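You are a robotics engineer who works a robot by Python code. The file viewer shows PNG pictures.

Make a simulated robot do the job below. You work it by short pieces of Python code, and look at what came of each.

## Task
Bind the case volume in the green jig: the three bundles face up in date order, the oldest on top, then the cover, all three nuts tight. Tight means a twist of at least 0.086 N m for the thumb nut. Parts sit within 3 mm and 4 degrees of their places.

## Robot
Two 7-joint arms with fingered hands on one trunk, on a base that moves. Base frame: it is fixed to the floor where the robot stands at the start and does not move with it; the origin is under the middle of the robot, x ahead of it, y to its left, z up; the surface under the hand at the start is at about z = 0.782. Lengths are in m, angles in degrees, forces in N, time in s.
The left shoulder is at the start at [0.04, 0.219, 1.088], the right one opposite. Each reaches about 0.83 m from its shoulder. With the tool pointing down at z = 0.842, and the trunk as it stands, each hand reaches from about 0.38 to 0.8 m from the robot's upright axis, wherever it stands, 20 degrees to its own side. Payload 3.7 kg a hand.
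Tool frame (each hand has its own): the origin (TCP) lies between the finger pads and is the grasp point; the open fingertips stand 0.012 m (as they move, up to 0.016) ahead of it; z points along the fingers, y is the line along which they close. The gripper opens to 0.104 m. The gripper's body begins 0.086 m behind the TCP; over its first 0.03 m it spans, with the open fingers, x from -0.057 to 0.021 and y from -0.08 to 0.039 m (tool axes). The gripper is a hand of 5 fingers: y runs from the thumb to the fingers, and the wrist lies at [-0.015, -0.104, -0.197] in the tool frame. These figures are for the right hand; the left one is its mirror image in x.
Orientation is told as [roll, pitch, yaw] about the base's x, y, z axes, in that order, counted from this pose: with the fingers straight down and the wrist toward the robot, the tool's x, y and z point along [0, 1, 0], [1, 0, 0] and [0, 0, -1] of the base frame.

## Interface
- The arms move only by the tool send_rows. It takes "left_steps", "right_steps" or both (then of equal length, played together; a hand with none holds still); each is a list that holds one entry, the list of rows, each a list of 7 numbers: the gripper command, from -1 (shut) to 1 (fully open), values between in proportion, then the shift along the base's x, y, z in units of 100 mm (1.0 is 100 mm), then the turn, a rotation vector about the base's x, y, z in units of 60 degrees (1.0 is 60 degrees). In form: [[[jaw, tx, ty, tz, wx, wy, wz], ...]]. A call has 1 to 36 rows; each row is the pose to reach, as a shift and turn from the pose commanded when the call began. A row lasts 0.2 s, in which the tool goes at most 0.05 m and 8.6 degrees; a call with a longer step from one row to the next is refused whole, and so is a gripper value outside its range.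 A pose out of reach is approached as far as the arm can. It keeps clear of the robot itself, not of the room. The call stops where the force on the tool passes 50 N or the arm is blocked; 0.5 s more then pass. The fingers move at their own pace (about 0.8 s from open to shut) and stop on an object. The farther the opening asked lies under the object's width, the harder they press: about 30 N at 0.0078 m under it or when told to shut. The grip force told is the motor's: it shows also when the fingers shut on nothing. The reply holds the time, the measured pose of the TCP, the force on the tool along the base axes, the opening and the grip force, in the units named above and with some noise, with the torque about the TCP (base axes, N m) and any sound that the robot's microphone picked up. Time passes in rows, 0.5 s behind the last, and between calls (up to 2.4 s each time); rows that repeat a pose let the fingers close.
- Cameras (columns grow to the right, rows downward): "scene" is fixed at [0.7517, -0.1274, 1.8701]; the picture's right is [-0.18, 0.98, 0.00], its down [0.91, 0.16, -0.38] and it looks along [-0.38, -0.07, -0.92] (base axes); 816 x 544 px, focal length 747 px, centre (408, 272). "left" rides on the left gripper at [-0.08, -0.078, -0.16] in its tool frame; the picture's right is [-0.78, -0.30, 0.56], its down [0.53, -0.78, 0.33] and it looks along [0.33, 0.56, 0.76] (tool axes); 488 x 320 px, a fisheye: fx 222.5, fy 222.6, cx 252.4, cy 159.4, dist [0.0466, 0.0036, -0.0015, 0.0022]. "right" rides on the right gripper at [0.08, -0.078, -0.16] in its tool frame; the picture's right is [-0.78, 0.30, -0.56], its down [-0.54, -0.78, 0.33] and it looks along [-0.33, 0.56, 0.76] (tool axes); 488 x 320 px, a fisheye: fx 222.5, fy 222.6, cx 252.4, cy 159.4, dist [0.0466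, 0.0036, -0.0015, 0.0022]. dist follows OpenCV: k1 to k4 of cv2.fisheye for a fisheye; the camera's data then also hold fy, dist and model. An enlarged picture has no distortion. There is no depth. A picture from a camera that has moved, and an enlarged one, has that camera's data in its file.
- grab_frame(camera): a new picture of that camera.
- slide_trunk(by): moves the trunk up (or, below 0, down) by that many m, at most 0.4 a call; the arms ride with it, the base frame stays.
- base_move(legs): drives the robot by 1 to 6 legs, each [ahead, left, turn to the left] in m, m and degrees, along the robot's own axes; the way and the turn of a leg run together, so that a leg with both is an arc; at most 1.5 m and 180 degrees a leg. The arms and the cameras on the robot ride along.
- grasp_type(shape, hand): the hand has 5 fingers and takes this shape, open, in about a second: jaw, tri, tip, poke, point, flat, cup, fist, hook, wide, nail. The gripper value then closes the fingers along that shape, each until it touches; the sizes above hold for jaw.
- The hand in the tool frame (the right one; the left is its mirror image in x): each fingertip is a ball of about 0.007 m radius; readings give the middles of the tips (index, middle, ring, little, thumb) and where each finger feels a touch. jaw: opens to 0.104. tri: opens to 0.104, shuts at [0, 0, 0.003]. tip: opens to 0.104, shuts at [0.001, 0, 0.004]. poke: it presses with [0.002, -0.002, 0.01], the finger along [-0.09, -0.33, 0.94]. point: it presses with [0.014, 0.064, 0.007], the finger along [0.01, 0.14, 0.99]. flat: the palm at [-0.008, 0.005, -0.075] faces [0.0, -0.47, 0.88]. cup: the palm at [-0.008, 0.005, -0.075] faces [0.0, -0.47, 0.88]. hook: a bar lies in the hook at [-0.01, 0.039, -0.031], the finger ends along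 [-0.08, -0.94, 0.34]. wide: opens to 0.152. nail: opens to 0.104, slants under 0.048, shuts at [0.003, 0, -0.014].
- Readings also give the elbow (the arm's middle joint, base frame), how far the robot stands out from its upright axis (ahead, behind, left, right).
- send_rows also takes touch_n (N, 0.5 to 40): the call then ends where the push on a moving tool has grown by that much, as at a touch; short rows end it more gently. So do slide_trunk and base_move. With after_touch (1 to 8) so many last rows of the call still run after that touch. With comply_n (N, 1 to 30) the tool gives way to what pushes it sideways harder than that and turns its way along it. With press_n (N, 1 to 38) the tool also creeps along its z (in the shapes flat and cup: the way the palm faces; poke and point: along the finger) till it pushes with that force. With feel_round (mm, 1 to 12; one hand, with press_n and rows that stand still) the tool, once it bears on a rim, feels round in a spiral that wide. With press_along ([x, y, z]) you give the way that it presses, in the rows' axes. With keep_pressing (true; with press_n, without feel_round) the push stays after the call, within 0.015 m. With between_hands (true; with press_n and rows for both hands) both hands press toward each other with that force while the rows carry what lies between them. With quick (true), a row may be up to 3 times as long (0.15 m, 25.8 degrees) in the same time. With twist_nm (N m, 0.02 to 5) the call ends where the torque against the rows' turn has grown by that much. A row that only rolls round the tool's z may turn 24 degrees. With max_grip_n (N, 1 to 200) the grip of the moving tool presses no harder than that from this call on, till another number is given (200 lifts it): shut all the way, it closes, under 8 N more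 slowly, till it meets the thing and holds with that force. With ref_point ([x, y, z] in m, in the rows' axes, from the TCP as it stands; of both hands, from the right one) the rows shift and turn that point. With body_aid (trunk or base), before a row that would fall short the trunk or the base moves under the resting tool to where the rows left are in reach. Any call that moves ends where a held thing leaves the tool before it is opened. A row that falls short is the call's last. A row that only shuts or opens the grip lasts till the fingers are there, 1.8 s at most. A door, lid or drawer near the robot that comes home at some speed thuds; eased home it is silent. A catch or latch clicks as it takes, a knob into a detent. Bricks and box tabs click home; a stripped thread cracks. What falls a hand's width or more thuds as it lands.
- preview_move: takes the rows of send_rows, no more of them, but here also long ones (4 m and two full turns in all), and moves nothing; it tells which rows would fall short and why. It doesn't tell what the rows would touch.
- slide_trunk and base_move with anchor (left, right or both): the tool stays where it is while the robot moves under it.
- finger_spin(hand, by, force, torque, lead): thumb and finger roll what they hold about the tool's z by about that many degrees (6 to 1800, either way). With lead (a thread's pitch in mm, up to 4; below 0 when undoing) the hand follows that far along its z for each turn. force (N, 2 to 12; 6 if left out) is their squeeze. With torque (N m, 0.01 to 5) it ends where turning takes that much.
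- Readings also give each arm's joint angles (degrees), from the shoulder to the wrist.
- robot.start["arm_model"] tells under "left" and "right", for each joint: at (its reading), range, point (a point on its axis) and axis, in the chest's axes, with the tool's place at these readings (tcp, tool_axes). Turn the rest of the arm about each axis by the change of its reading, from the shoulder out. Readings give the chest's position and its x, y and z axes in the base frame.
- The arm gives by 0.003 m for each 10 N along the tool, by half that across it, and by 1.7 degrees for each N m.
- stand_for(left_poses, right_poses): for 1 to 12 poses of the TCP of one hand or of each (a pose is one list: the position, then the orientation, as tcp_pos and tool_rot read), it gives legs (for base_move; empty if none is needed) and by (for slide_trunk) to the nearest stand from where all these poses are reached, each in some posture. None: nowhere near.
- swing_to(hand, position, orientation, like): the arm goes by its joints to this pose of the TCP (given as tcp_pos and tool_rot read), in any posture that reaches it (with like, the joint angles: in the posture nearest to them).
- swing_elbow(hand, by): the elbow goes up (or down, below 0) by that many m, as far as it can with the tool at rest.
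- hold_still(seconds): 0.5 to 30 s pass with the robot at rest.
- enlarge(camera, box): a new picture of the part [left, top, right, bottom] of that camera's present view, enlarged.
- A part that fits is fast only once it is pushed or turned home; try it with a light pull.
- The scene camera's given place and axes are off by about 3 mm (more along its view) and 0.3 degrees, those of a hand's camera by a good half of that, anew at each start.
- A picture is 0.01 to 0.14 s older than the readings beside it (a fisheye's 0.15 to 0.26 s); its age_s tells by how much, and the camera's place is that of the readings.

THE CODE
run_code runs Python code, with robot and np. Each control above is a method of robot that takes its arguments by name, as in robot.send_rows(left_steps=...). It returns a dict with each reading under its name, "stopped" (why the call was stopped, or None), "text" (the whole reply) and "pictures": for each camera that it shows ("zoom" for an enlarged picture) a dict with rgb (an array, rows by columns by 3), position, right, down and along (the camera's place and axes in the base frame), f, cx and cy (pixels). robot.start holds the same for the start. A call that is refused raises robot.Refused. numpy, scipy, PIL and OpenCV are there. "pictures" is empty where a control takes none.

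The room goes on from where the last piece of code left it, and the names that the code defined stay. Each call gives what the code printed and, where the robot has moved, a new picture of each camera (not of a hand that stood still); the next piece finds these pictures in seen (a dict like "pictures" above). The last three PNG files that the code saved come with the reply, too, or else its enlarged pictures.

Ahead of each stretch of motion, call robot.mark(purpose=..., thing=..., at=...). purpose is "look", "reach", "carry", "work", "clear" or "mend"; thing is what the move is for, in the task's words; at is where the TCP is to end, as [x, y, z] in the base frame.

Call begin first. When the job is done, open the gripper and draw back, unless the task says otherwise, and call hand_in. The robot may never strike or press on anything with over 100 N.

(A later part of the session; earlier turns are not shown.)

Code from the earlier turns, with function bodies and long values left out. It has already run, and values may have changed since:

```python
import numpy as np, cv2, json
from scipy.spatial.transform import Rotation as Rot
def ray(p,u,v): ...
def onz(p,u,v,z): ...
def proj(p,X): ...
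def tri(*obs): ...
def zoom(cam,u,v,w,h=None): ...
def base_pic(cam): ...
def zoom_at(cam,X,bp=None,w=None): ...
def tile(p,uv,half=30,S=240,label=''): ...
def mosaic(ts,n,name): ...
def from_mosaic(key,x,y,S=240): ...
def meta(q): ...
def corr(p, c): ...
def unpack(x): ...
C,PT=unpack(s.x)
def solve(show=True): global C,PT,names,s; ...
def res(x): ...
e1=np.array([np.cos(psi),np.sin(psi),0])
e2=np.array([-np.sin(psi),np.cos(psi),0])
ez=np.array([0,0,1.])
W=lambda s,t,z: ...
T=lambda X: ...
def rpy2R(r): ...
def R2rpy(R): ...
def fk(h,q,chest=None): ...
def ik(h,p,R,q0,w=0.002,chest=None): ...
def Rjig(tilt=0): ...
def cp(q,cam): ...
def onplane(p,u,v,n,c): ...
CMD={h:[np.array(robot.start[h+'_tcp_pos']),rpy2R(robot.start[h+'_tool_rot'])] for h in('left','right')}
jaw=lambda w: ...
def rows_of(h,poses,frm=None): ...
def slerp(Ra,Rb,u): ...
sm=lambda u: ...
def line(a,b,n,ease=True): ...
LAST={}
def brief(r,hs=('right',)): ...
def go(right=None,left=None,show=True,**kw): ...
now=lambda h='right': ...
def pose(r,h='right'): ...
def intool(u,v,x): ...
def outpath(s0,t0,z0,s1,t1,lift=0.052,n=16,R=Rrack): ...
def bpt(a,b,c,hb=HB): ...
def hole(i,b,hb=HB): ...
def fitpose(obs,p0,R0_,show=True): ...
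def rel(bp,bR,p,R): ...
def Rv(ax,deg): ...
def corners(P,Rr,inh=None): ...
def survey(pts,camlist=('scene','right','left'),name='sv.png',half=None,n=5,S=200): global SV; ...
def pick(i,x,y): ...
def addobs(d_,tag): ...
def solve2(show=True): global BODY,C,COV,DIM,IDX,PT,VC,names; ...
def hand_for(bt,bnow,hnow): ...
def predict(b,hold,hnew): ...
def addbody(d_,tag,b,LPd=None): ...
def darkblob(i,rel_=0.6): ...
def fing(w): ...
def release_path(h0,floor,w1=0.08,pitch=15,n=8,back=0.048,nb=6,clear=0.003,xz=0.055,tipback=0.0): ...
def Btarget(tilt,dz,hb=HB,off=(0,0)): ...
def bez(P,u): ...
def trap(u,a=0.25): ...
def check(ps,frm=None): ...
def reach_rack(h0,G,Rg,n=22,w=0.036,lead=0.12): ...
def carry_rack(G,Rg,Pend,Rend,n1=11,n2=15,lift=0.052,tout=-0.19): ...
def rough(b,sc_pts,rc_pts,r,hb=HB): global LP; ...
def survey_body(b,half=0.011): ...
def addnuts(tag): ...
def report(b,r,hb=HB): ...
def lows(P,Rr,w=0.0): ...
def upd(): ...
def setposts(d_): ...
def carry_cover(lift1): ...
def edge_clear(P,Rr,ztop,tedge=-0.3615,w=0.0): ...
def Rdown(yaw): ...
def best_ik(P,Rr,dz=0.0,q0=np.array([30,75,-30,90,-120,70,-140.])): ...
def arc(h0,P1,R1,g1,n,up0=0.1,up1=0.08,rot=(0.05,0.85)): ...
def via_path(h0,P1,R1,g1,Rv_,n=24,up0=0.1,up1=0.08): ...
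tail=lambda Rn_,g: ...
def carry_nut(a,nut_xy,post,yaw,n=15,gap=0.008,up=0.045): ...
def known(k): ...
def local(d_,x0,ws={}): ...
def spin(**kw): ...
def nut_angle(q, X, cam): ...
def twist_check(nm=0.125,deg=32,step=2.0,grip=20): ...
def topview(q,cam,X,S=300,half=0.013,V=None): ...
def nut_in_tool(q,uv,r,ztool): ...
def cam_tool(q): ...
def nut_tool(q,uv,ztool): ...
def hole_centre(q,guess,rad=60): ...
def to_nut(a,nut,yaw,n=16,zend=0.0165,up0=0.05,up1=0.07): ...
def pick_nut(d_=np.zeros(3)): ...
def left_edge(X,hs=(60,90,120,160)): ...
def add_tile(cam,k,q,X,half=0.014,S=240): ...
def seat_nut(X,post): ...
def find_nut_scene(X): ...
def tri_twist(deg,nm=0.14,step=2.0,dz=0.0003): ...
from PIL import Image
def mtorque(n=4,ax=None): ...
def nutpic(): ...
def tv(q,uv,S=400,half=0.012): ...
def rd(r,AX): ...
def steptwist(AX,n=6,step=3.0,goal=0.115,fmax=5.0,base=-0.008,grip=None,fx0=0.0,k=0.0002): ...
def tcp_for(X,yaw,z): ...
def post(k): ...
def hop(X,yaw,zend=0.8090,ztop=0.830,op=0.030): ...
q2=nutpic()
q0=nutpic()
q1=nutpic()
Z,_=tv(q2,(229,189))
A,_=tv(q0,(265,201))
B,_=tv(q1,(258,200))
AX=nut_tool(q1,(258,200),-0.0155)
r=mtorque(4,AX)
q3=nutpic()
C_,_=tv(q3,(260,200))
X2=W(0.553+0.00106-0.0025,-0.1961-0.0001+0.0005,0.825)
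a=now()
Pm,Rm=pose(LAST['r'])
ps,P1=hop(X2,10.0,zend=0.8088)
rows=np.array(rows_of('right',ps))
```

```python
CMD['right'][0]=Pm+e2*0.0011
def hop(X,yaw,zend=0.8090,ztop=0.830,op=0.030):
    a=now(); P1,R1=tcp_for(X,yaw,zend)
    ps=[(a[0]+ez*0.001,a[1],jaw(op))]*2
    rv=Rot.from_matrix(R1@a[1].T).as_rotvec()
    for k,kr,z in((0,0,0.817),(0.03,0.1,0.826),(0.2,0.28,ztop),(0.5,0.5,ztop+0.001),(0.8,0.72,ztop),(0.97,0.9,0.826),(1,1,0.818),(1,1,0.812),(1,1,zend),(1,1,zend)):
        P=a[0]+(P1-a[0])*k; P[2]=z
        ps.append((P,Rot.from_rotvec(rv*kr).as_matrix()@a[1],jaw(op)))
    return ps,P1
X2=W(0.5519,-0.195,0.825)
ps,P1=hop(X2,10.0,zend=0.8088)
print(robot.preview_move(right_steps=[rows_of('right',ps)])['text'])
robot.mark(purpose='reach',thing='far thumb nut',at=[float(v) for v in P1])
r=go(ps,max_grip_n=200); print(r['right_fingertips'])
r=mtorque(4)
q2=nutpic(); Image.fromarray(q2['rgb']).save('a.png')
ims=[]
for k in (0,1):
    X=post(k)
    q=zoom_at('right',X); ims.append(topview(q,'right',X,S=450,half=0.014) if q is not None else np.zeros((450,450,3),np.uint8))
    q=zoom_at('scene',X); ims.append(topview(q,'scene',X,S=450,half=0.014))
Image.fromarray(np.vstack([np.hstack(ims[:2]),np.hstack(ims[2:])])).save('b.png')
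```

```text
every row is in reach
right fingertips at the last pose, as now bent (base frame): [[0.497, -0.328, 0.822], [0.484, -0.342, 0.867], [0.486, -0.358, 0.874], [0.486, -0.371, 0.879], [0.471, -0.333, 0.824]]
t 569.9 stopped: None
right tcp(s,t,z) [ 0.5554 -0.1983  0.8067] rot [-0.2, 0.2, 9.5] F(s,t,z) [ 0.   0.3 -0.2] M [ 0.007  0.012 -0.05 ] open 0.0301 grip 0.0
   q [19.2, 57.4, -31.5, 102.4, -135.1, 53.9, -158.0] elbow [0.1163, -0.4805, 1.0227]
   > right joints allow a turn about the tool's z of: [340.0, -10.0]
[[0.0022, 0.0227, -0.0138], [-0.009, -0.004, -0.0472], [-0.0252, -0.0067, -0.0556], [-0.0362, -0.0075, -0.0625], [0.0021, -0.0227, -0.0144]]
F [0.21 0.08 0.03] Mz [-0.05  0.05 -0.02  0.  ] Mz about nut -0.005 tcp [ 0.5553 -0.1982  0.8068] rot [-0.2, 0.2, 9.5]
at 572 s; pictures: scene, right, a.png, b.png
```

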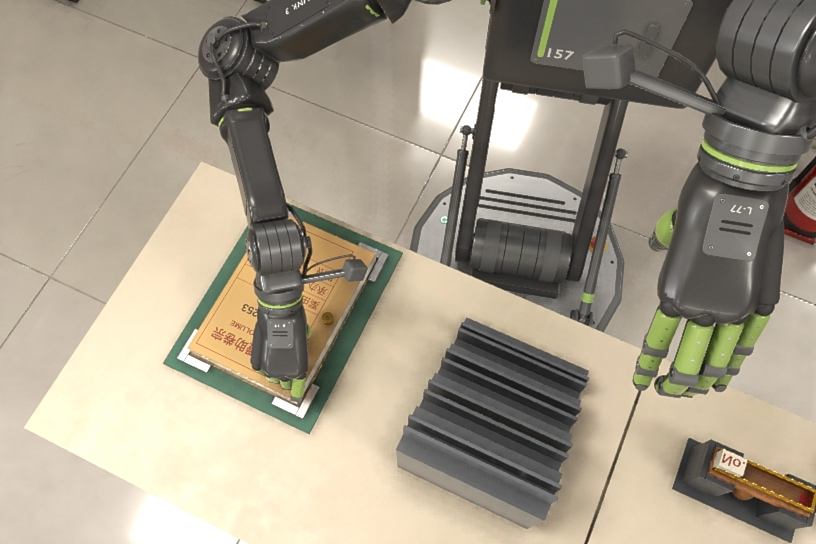

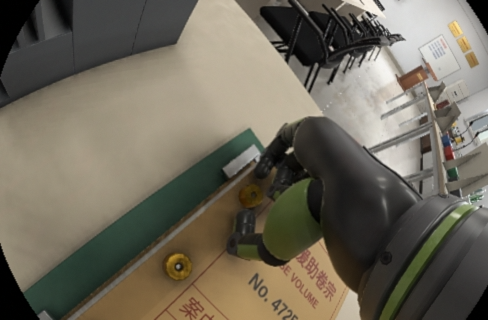

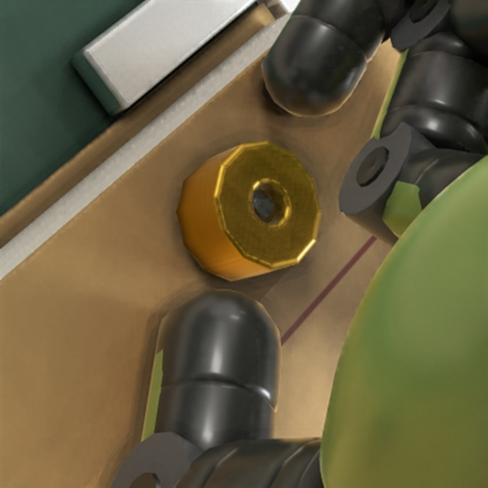

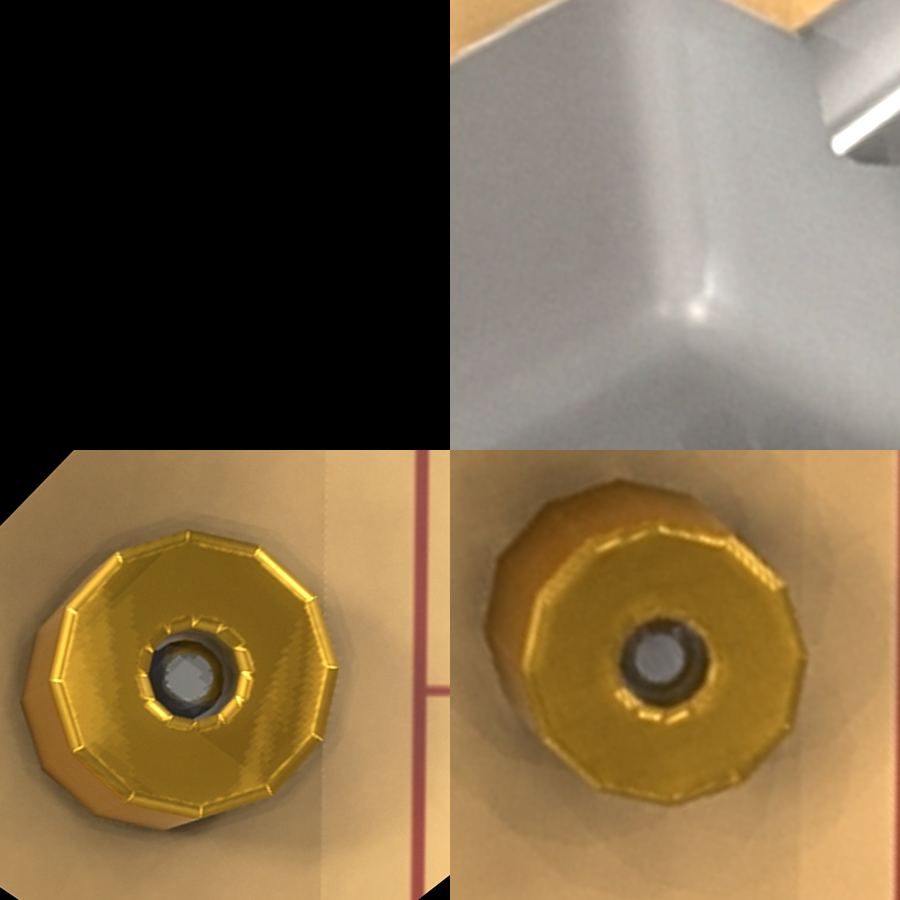

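```python
nt=nut_tool(q2,(270,203),-0.0172); print(nt)
Z,_=tv(q2,(270,203))
a=now()
d=a[1]@np.array([nt[0]-0.0040,nt[1]+0.0018,0]); print(d)
P=a[0]+d+ez*0.0012
robot.mark(purpose='work',thing='far thumb nut',at=[float(v) for v in P])
r=go([(P,a[1],jaw(0.030))]+[(P,a[1],-1.0)]*4,max_grip_n=18); print(r['right_fingertips'])
q0=nutpic()
AX=np.array([0.0042,-0.002,-0.016])
print('closed M',rd(r,AX))
steptwist(AX,n=3,goal=0.12,base=0.0,step=4.0)
r=mtorque(4,AX); print(r['right_mean force'],r['right_touch'],r['right_joint angles'])
q1=nutpic()
A,XA=tv(q0,(266,202)); B,XB=tv(q1,(266,202))
Image.fromarray(np.hstack([Z,A,B])).resize((1500,500),Image.BICUBIC).save('a.png')
Image.fromarray(np.hstack([q0['rgb'],q1['rgb']])).save('b.png')
```

```text
[ 0.0039 -0.002  -0.0172]
[-0.0002 -0.0001  0.    ]
t 574.0 stopped: None
right tcp(s,t,z) [ 0.5541 -0.1973  0.8098] rot [-0.1, 0.1, 9.6] F(s,t,z) [-1.6  1.1  2. ] M [ 0.006 -0.061  0.08 ] open 0.011 grip 18.1
   q [19.4, 57.6, -31.5, 102.5, -134.7, 53.9, -158.1] elbow [0.1148, -0.4819, 1.0271]
   > left_mean force: [-0.31, -0.13, 0.01]
   > right_mean force: [0.26, -0.03, 0.67]
   > right_touch: [[0.0005, 0.0083, -0.0084], -, -, -, [0.0034, -0.01, -0.0107]]
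   > right joints allow a turn about the tool's z of: [340.0, -10.0]
[[0.0025, 0.0135, -0.0128], [-0.0082, -0.0044, -0.0541], [-0.0247, -0.0061, -0.0624], [-0.036, -0.0082, -0.0689], [0.0031, -0.0162, -0.0153]]
closed M (np.float64(0.07898255047718432), array([ 1.6923, -1.0351, -2.0012]))
0 yaw 5.7 M 0.103 0.087 Ftool [ 2.8 -0.5 -0.9] [ 2.1  0.7 -0.7] grip 17.8 tcp [ 0.5541 -0.1976  0.8098] [0.0025, 0.0135, -0.0128] [0.0031, -0.0162, -0.0153] [[0.0006, 0.0084, -0.0078], None, None, None, [0.0042, -0.0101, -0.0108]] None
1 yaw 1.7 M 0.066 0.137 Ftool [ 2.9  0.1 -1.2] [ 3.   0.2 -0.9] grip 18.0 tcp [ 0.5549 -0.1974  0.8098] [0.0025, 0.0135, -0.0128] [0.0031, -0.0162, -0.0153] [[0.0012, 0.0081, -0.0081], None, None, None, [0.0037, -0.0103, -0.0109]] None
2 yaw -2.2 M 0.148 0.163 Ftool [4.3 2.2 0.1] [3.6 3.7 0.5] grip 18.4 tcp [ 0.5545 -0.1974  0.8099] [0.0025, 0.0135, -0.0128] [0.0022, -0.0148, -0.0157] [[0.0007, 0.008, -0.0082], None, None, None, [0.004, -0.0102, -0.011]] None
F [2.32 4.42 0.18] Mz [0.09 0.1  0.08 0.1 ] Mz about nut 0.114 tcp [ 0.5545 -0.1974  0.8099] rot [-0.3, -0.1, -2.2]
[3.27, 3.48, 0.31] [[0.0007, 0.0076, -0.008], None, None, None, [0.0049, -0.0108, -0.0113]] [17.7, 54.9, -29.8, 105.6, -145.9, 60.8, -142.7]
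at 579 s; pictures: scene, right, a.png, b.png
```

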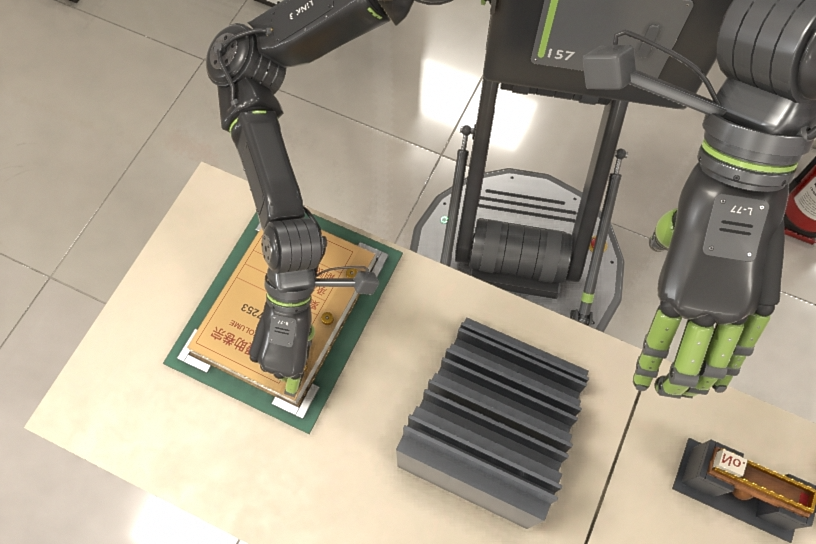

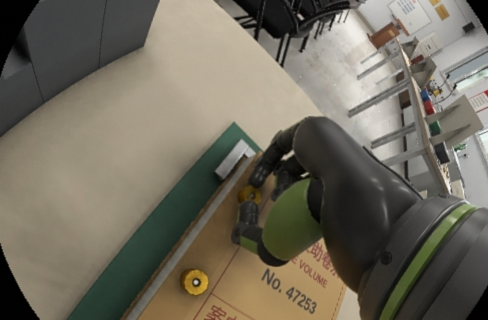

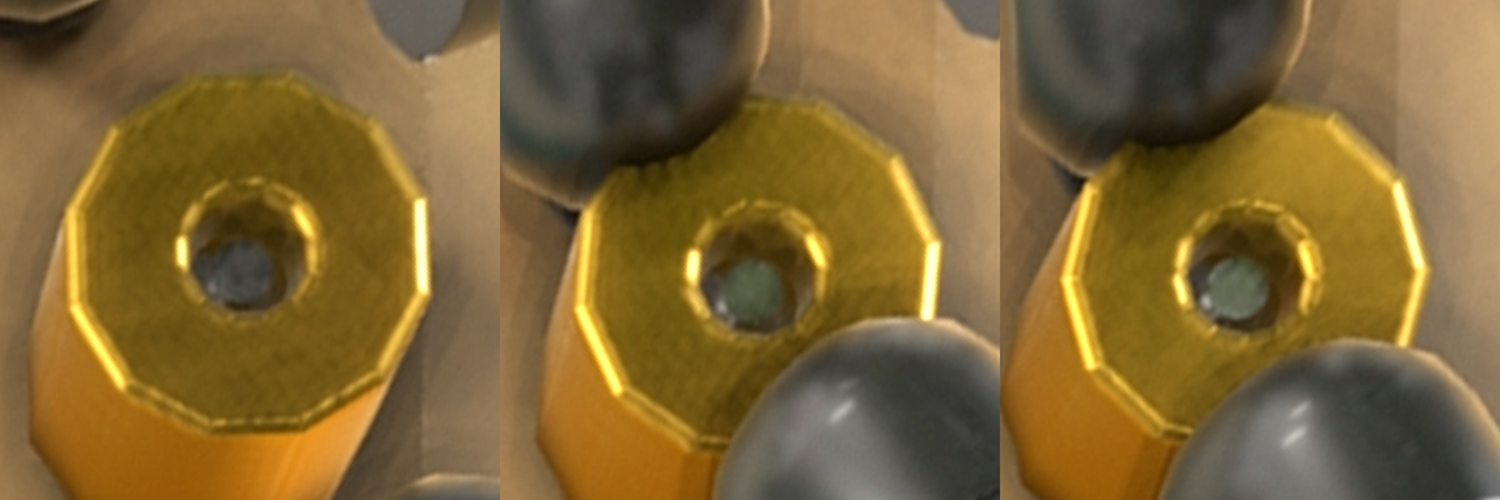

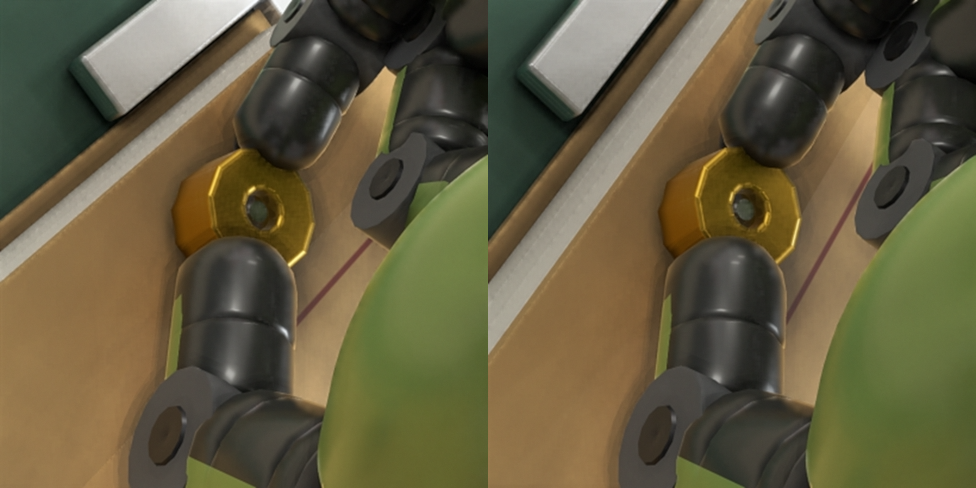

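```python
AX=nut_tool(q1,(261,206),-0.0165); print(AX)
steptwist(AX,n=1,goal=0.12,base=0.0,step=5.0,fx0=3.5)
r=mtorque(6,AX); print(r['right_mean force'],r['right_touch'],r['right_joint angles'])
q3=nutpic()
C_,_=tv(q3,(261,206))
Image.fromarray(np.hstack([B,C_])).resize((1400,700),Image.BICUBIC).save('a.png')
```

```text
[ 0.0047 -0.0028 -0.0165]
0 yaw -7.1 M 0.153 0.123 Ftool [ 5.2  1.8 -0.6] [ 5.6  1.6 -0.3] grip 18.3 tcp [ 0.5543 -0.1985  0.8102] [0.0025, 0.0135, -0.0128] [0.0022, -0.0148, -0.0157] [[0.001, 0.008, -0.0081], None, None, None, [0.0041, -0.0103, -0.0113]] None
F [0.44 5.13 0.3 ] Mz [0.15 0.12 0.09 0.13 0.12 0.13] Mz about nut 0.143 tcp [ 0.5543 -0.1985  0.8102] rot [0.0, 0.0, -7.1]
[2.38, 4.12, 0.93] [[0.0012, 0.0088, -0.0081], None, None, None, [0.0033, -0.0094, -0.0112]] [16.9, 53.1, -28.1, 106.3, -149.4, 64.3, -138.4]
at 583 s; pictures: scene, right, a.png
```

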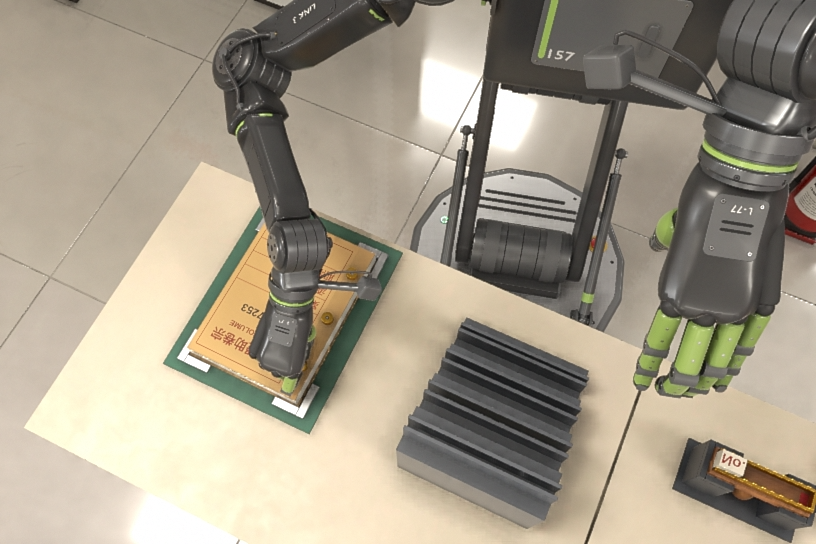

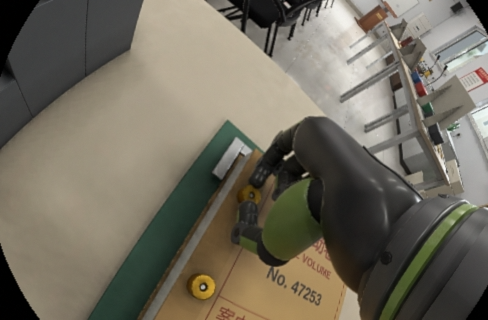

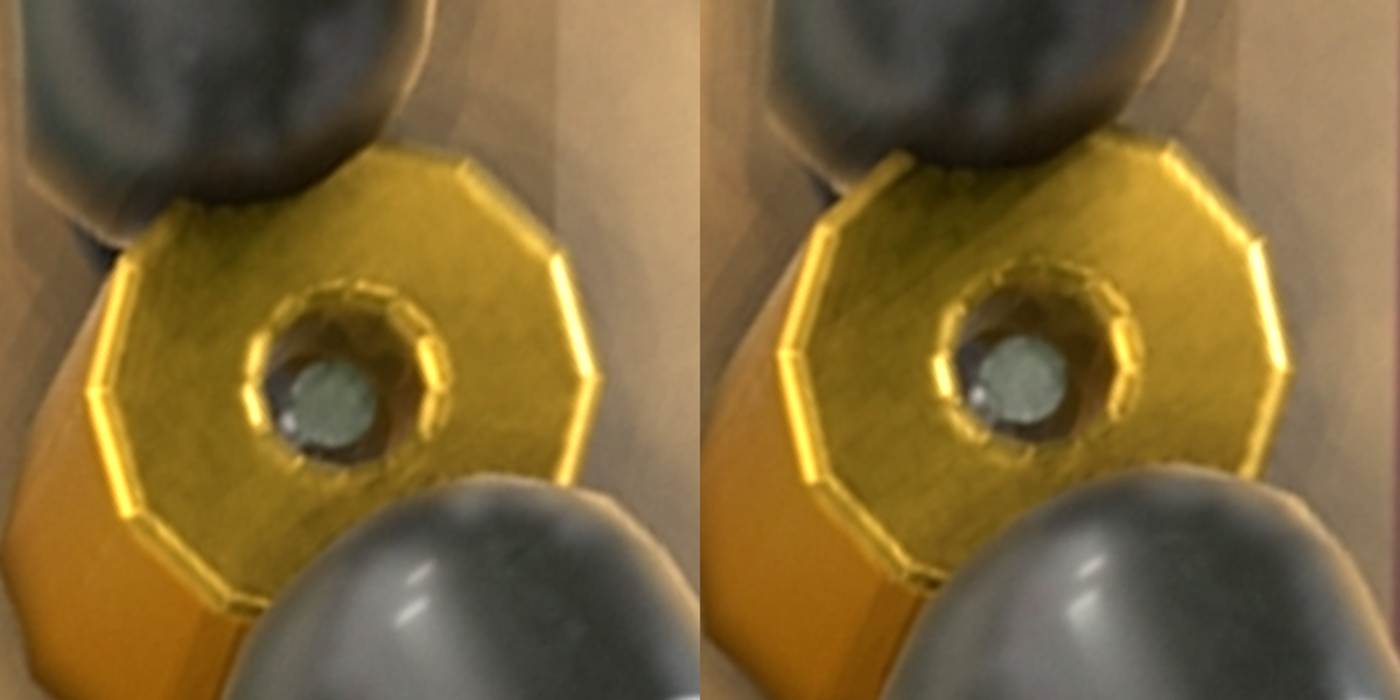

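```python
for k in('bbFL','bbFR','bbNL','bbNR'): print(k,T(PT[k]))
ims=[]
for k in('bbFL','bbFR','bbNL','bbNR'):
    X=PT[k]
    b=cp(base_pic('scene'),'scene'); uv=proj(b,X)[0]
    q=zoom('scene',uv[0],uv[1],90,90)
    im=topview(q,'scene',X,S=500,half=0.05).copy()
    cv2.drawMarker(im,(250,250),(255,0,0),cv2.MARKER_CROSS,14,1)
    ims.append(im)
Image.fromarray(np.vstack([np.hstack(ims[:2]),np.hstack(ims[2:])])).save('a.png')
X=post(1); q=zoom_at('scene',X); Image.fromarray(topview(q,'scene',X,S=450,half=0.014)).save('b.png')
```

```text
bbFL [ 0.6043 -0.1786  0.788 ]
bbFR [ 0.6045 -0.366   0.788 ]
bbNL [ 0.3418 -0.1783  0.788 ]
bbNR [ 0.3417 -0.3656  0.788 ]
at 583 s; pictures: a.png, b.png
```

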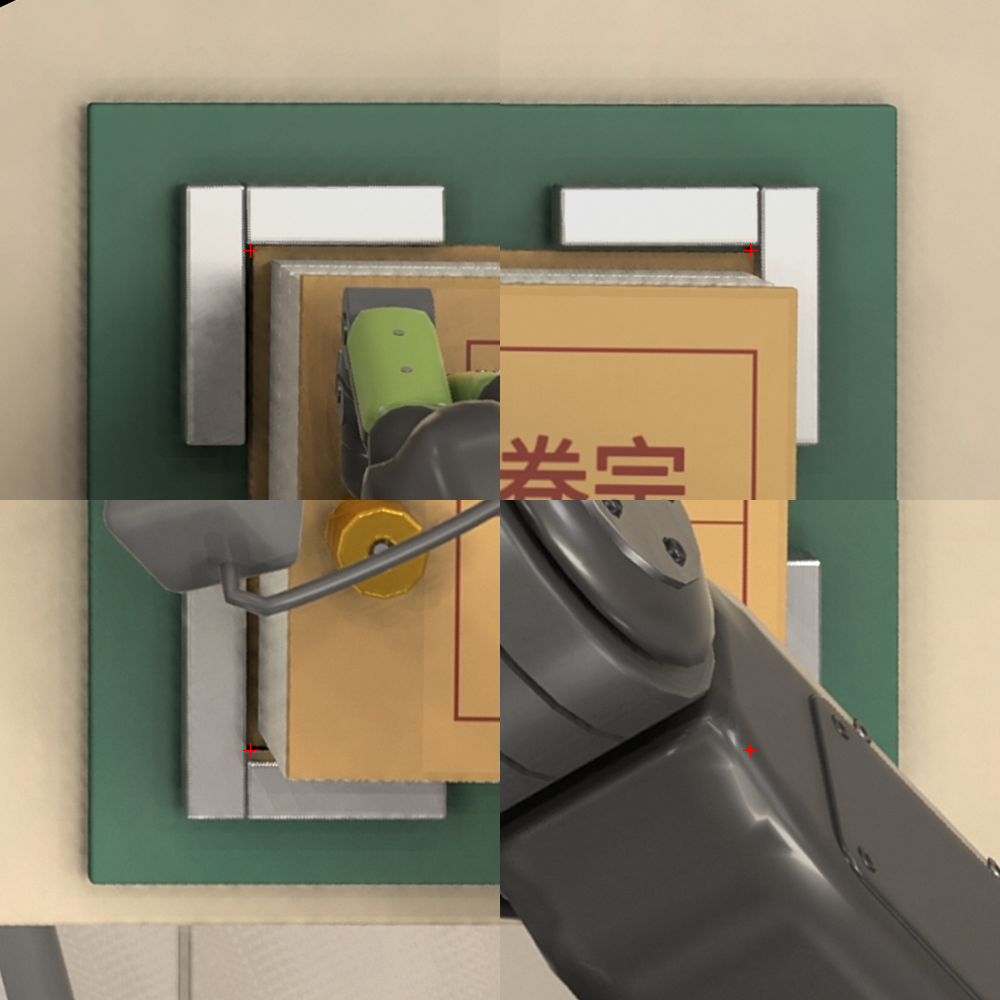

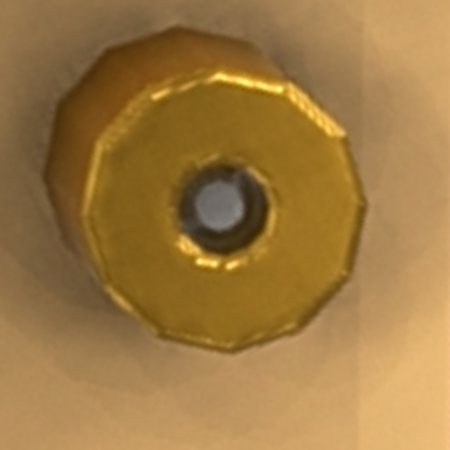

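```python
a=now()
best=None
for E,yaw in ((np.array([0.36,-0.56,0.97]),-25),(np.array([0.40,-0.54,0.97]),-20),(np.array([0.42,-0.52,0.97]),-15)):
    R1=Rdown(yaw); rv=Rot.from_matrix(R1@a[1].T).as_rotvec()
    ps=[(a[0]+ez*0.001,a[1],jaw(0.032))]*2+[(a[0]+ez*0.010,a[1],jaw(0.034)),(a[0]+ez*0.028,a[1],jaw(0.04))]
    A0=a[0]+ez*0.028; Cc=a[0]+ez*0.15
    n=10
    for i in range(1,n+1):
        u=i/n; u=u*(1.6-0.6*u) if False else np.sin(u*np.pi/2)**1.3
        P=(1-u)**2*A0+2*u*(1-u)*Cc+u*u*E
        ps.append((P,Rot.from_rotvec(rv*u).as_matrix()@a[1],1.0))
    rows=np.array(rows_of('right',ps))
    st=np.linalg.norm(np.diff(rows[:,1:4],axis=0),axis=1)*100
    t=robot.preview_move(right_steps=[rows.tolist()])['text'].split('\n')[0]
    print(E,np.round(st),t[:200])
    if best is None and t.startswith('every') and st.max()<49: best=(ps,E)
print(best is not None)
```

```text
[ 0.36 -0.56  0.97] [ 0.  9. 18. 21. 29. 33. 38. 43. 45. 43. 35. 23.  8.] every row is in reach
[ 0.4  -0.54  0.97] [ 0.  9. 18. 21. 28. 31. 34. 38. 39. 37. 30. 20.  7.] every row is in reach
[ 0.42 -0.52  0.97] [ 0.  9. 18. 21. 28. 30. 32. 34. 35. 33. 27. 18.  6.] every row is in reach
True
at 583 s; pictures: scene
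```

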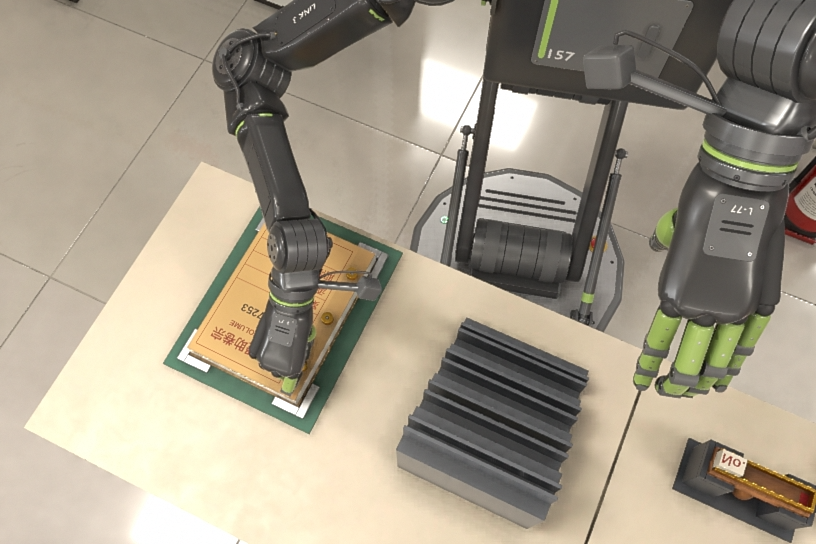

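```python
ps,E=best
robot.mark(purpose='clear',thing='case volume',at=[float(v) for v in E])
r=go(ps,max_grip_n=200)
ims=[]
for k in (0,1,2):
    X=post(k); q=zoom_at('scene',X); im=topview(q,'scene',X,S=450,half=0.014).copy(); cv2.drawMarker(im,(225,225),(255,0,0),cv2.MARKER_CROSS,14,1); ims.append(im)
Image.fromarray(np.hstack(ims)).save('a.png')
b=cp(base_pic('scene'),'scene'); Xc=W(0.473,-0.272,0.815); uv=proj(b,Xc)[0]
q=zoom('scene',uv[0],uv[1],270,270); Image.fromarray(topview(q,'scene',Xc,S=900,half=0.18)).save('b.png')
ims=[]
for k in('bbFL','bbFR','bbNL','bbNR'):
    X=PT[k]; uv=proj(b,X)[0]
    q=zoom('scene',uv[0],uv[1],90,90)
    im=topview(q,'scene',X,S=500,half=0.03).copy()
    cv2.drawMarker(im,(250,250),(255,0,0),cv2.MARKER_CROSS,14,1)
    ims.append(im)
Image.fromarray(np.vstack([np.hstack(ims[:2]),np.hstack(ims[2:])])).save('c.png')
```

```text
t 586.8 stopped: None
right tcp(s,t,z) 1.385236 rot [-0.2, -0.3, -25.1] F(s,t,z) -1.0 M -0.005 open 0.1017 grip 0.0
   q [14.3, 120.7, -46.7, 111.6, -106.0, 23.4, -126.3] elbow [0.0136, -0.4982, 1.3358]
   > right joints allow a turn about the tool's z of: [330.0, 0.0]
Traceback (most recent call last):
  File "code154", line 6, in <module>
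    X=post(k); q=zoom_at('scene',X); im=topview(q,'scene',X,S=450,half=0.014).copy(); cv2.drawMarker(im,(225,225),(255,0,0),cv2.MARKER_CROSS,14,1); ims.append(im)
                                        ~~~~~~~^^^^^^^^^^^^^^^^^^^^^^^^^^^^^^
  File "code88", line 6, in topview
    qc=cp(q,cam); g=(np.arange(S)-S/2+0.5)/S*2*half
  File "code12", line 2, in cp
    def cp(q,cam): return corr(q,C[cam])
                          ~~~~^^^^^^^^^^
  File "code8", line 15, in corr
    R=np.stack([p['right'],p['down'],p['along']],1).astype(float)
                ~^^^^^^^^^
TypeError: 'NoneType' object is not subscriptable
at 587 s; pictures: scene, right
```

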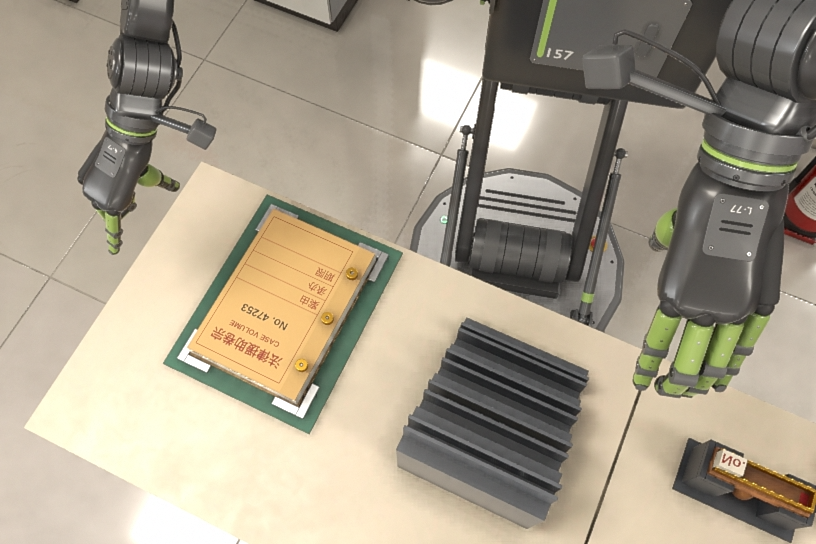

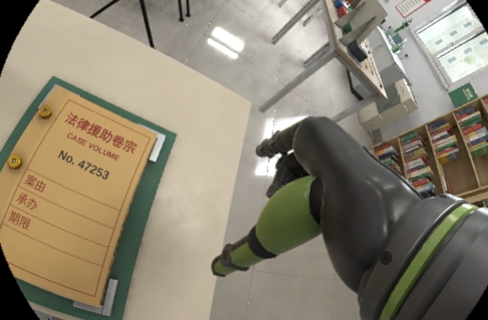

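```python
E=np.stack([e1,e2,ez])
if not np.allclose(W(0.393,-0.1962,0.8235),PT['p0'],atol=5e-4): E=E.T
print(W(0.393,-0.1962,0.8235),PT['p0'],T(PT['p0']))
ims=[]
for k in (0,1,2):
    X=post(k); q=zoom_at('scene',X); im=topview(q,'scene',X,S=450,half=0.014).copy(); cv2.drawMarker(im,(225,225),(255,0,0),cv2.MARKER_CROSS,14,1); ims.append(im)
Image.fromarray(np.hstack(ims)).save('a.png')
b=cp(base_pic('scene'),'scene'); Xc=W(0.473,-0.272,0.815); uv=proj(b,Xc)[0]
q=zoom('scene',uv[0],uv[1],300,300); Image.fromarray(topview(q,'scene',Xc,S=900,half=0.18)).save('b.png')
ims=[]
for k in('bbFL','bbFR','bbNL','bbNR'):
    X=PT[k]; uv=proj(b,X)[0]
    q=zoom('scene',uv[0],uv[1],90,90)
    im=topview(q,'scene',X,S=500,half=0.03).copy()
    cv2.drawMarker(im,(250,250),(255,0,0),cv2.MARKER_CROSS,14,1)
    ims.append(im)
Image.fromarray(np.vstack([np.hstack(ims[:2]),np.hstack(ims[2:])])).save('c.png')
```

```text
[ 0.3298 -0.2901  0.8235] [ 0.3298 -0.2901  0.8235] [ 0.393  -0.1962  0.8235]
at 587 s; pictures: a.png, b.png, c.png
```

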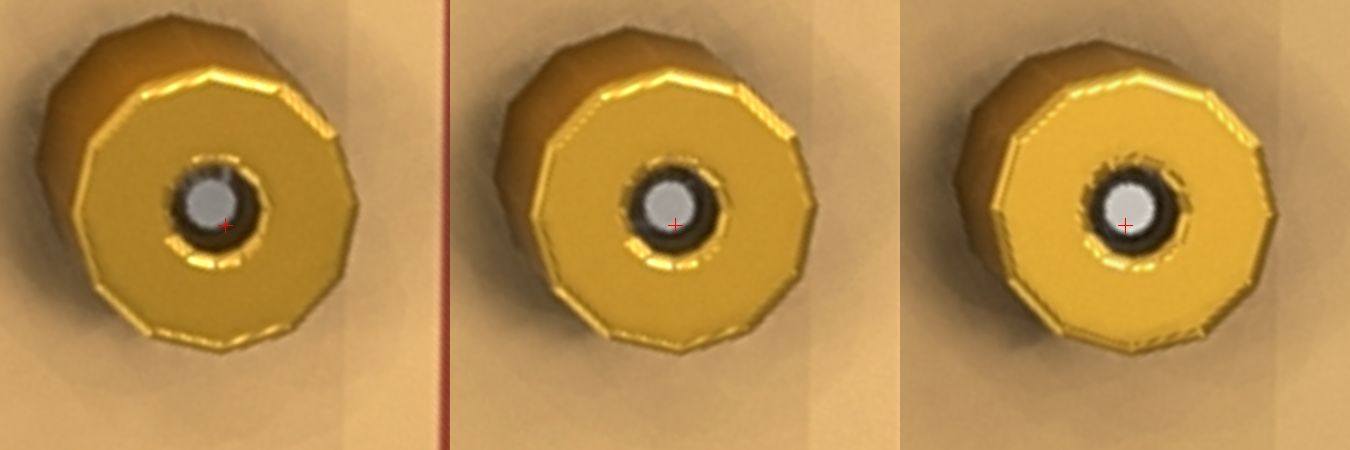

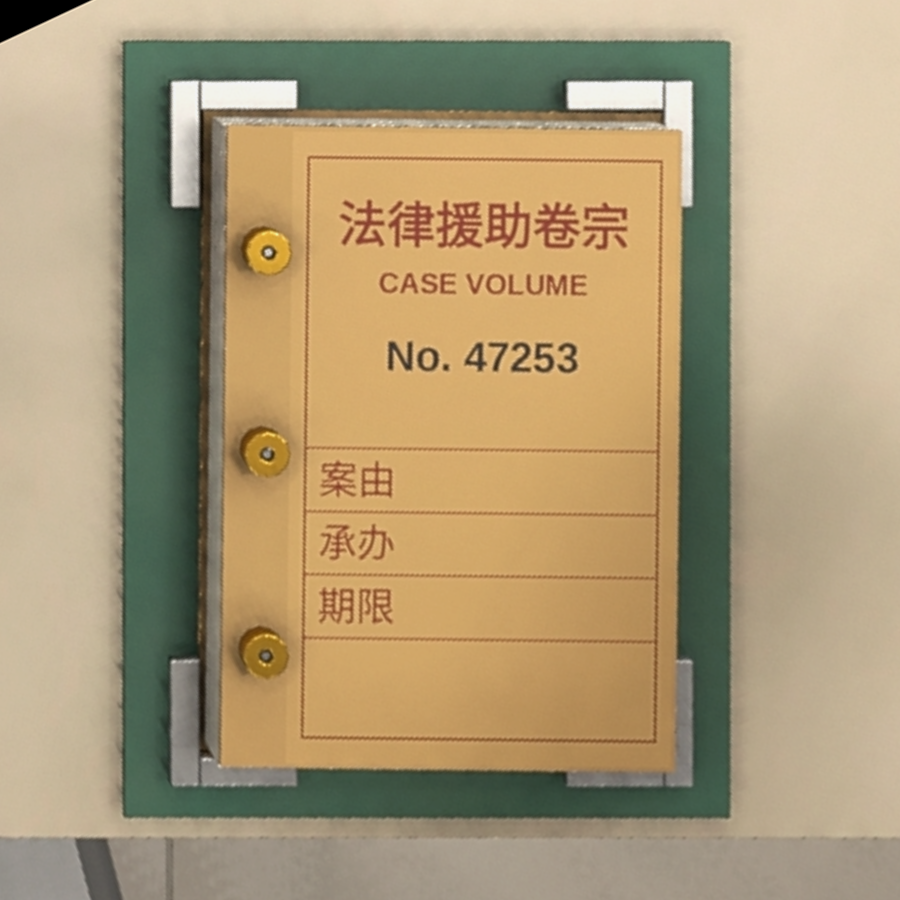

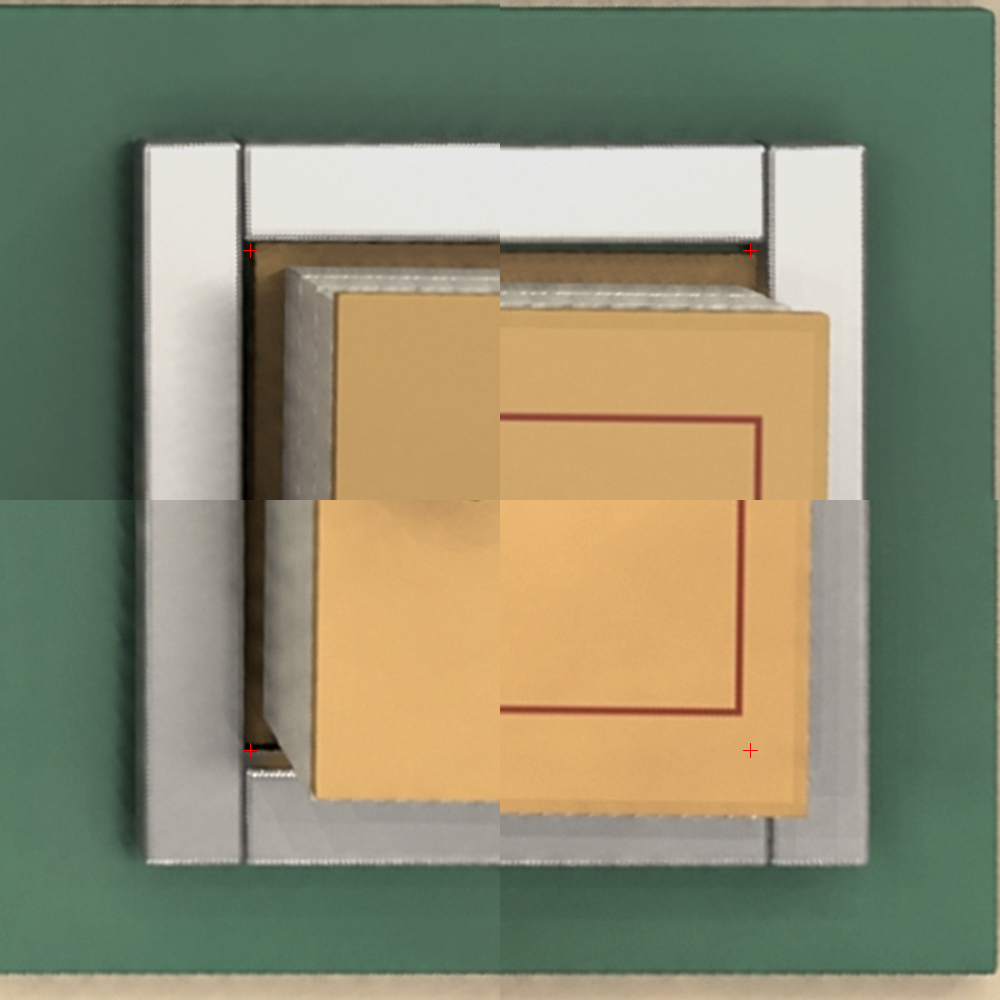

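```python
Pm,Rm=pose(LAST['r']); print(Pm,now()[0])
CMD['right']=[Pm,Rm]
a=now()
TG=np.array([0.0038,-0.0003,0])
X1=W(0.4720,-0.1948,0.825)
P1,R1=tcp_for(X1,-4.0,0.8092)
rv=Rot.from_matrix(R1@a[1].T).as_rotvec()
A1=P1+ez*0.03; Cc=P1+ez*0.15
ps=[]; n=11
for i in range(1,n+1):
    u=1-np.cos(i/n*np.pi/2)**1.0; u=0.5*u+0.5*(3*(i/n)**2-2*(i/n)**3)
    P=(1-u)**2*a[0]+2*u*(1-u)*Cc+u*u*A1
    ps.append((P,Rot.from_rotvec(rv*min(1,u*1.15)).as_matrix()@a[1],jaw(0.030) if i>3 else jaw(0.06)))
for dz in(0.016,0.007,0.002,0,0): ps.append((P1+ez*dz,R1,jaw(0.030)))
rows=np.array(rows_of('right',ps))
print(np.round(np.linalg.norm(np.diff(rows[:,1:4],axis=0),axis=1)*100))
ex=[(P1,Rv(ez,-d)@R1,-1.0) for d in (6,12,18)]
t=robot.preview_move(right_steps=[rows_of('right',ps+ex)])['text']; print(t)
if t.startswith('every'):
    robot.mark(purpose='reach',thing='middle thumb nut',at=[float(v) for v in P1])
    r=go(ps); r=mtorque(4)
    q2=nutpic(); Image.fromarray(q2['rgb']).save('a.png')
```

```text
[ 0.3602 -0.5619  0.97  ] [ 0.36 -0.56  0.97]
[23. 33. 39. 40. 38. 34. 30. 26. 23. 19. 14.  9.  5.  2.  0.]
every row is in reach
right fingertips at the last pose, as now bent (base frame): [[0.458, -0.332, 0.806], [0.4, -0.317, 0.856], [0.39, -0.332, 0.865], [0.384, -0.341, 0.872], [0.35, -0.288, 0.808]]
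t 590.2 stopped: None
right tcp(s,t,z) [ 0.4718 -0.1962  0.8102] rot [0.1, 0.1, -4.3] F(s,t,z) [ 0.2 -0.8 -0.2] M [-0.019 -0.005  0.01 ] open 0.03 grip 0.1
   q [6.8, 64.7, -31.9, 122.4, -154.2, 61.4, -124.0] elbow [0.0744, -0.4995, 1.0463]
   > right joints allow a turn about the tool's z of: [310.0, -30.0]
F [0.31 0.08 0.12] Mz [ 0.01  0.02 -0.01  0.  ] Mz about nut 0.005 tcp [ 0.4719 -0.1961  0.8105] rot [0.1, 0.1, -4.3]
at 592 s; pictures: scene, right, a.png
```

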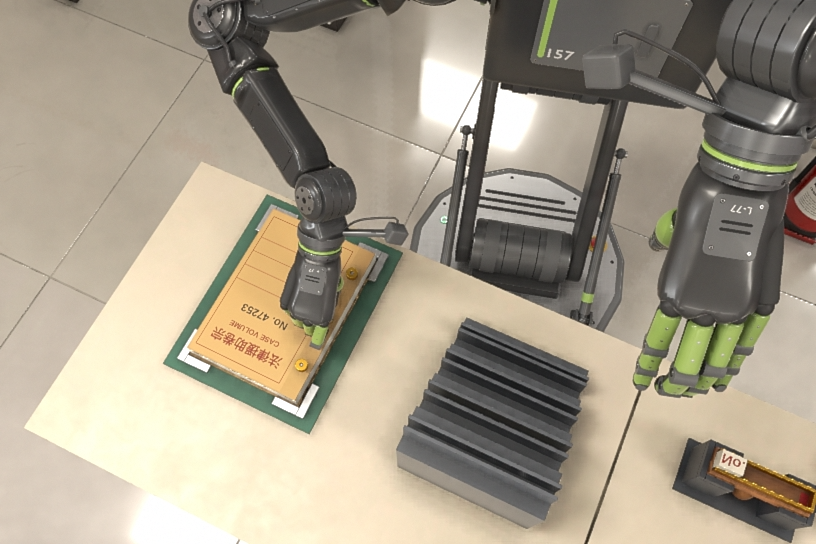

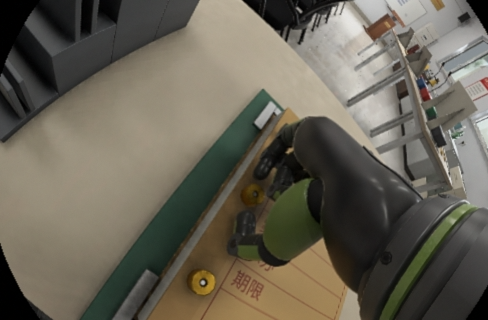

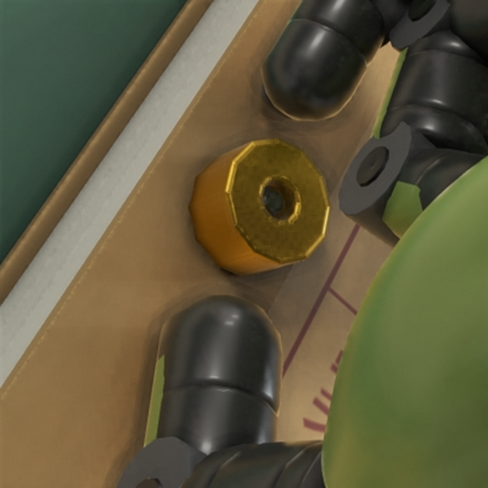

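```python
nt=nut_tool(q2,(279,199),-0.015); print(nt)
Z,_=tv(q2,(279,199))
a=now()
d=a[1]@np.array([nt[0]-0.0036,nt[1]+0.0003,0]); print(d)
P=a[0]+d-ez*0.0009
robot.mark(purpose='work',thing='middle thumb nut',at=[float(v) for v in P])
r=go([(P,a[1],jaw(0.030))]+[(P,a[1],-1.0)]*4,max_grip_n=18); print(r['right_fingertips'])
q0=nutpic()
AX=np.array([0.0040,-0.0012,-0.016])
print('closed M',rd(r,AX))
steptwist(AX,n=2,goal=0.125,base=0.0,step=4.0)
r=mtorque(6,AX); print(r['right_mean force'],r['right_touch'],r['right_joint angles'])
q1=nutpic()
A,XA=tv(q0,(266,200)); B,XB=tv(q1,(266,200))
Image.fromarray(np.hstack([Z,A,B])).resize((1500,500),Image.BICUBIC).save('a.png')
Image.fromarray(np.hstack([q0['rgb'],q1['rgb']])).save('b.png')
```

```text
[ 0.0016  0.0004 -0.015 ]
[ 0.0006 -0.002   0.    ]
t 594.3 stopped: None
right tcp(s,t,z) [ 0.4725 -0.1979  0.8088] rot [0.0, 0.0, -4.3] F(s,t,z) [ 1.7 -0.2  1.1] M [-0.012  0.007 -0.03 ] open 0.0116 grip 17.4
   q [6.9, 64.7, -31.9, 122.0, -154.0, 61.0, -124.1] elbow [0.0722, -0.5022, 1.0424]
   > left_mean force: [-0.04, 0.17, 0.06]
   > right_mean force: [1.16, -0.16, 0.4]
   > right_touch: [[0.0029, 0.009, -0.0085], -, -, -, [0.0005, -0.0091, -0.0111]]
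   > right joints allow a turn about the tool's z of: [310.0, -30.0]
[[0.0026, 0.0124, -0.0126], [-0.0089, -0.0046, -0.0546], [-0.0249, -0.0071, -0.0626], [-0.0355, -0.0084, -0.0685], [0.002, -0.0143, -0.0158]]
closed M (np.float64(-0.024012080341687607), array([-0.4783,  1.6405, -1.1   ]))
0 yaw -8.0 M -0.009 -0.011 Ftool [ 1.3  2.3 -1.2] [ 1.   2.1 -0.8] grip 18.2 tcp [ 0.4723 -0.1976  0.8088] [0.0026, 0.0124, -0.0126] [0.0019, -0.0155, -0.0151] [[0.0046, 0.0078, -0.009], None, None, None, [0.0009, -0.009, -0.0106]] None
1 yaw -12.1 M 0.026 0.024 Ftool [ 2.1  3.3 -1.1] [ 2.6  2.8 -0.4] grip 18.1 tcp [ 0.472  -0.1977  0.8088] [0.0026, 0.0124, -0.0126] [0.0004, -0.0137, -0.0151] [[0.0044, 0.0077, -0.0095], None, None, None, [-0.0006, -0.0093, -0.0125]] None
F [2.43 1.64 0.22] Mz [-0.01  0.03 -0.01  0.03 -0.01  0.05] Mz about nut 0.025 tcp [ 0.4735 -0.1989  0.8088] rot [0.1, 0.2, -12.0]
[2.69, 0.38, 0.6] [[0.004, 0.0086, -0.0084], None, None, None, [0.0006, -0.0093, -0.0115]] [6.8, 61.7, -31.3, 123.0, -158.2, 68.0, -117.5]
at 599 s; pictures: scene, right, a.png, b.png
```

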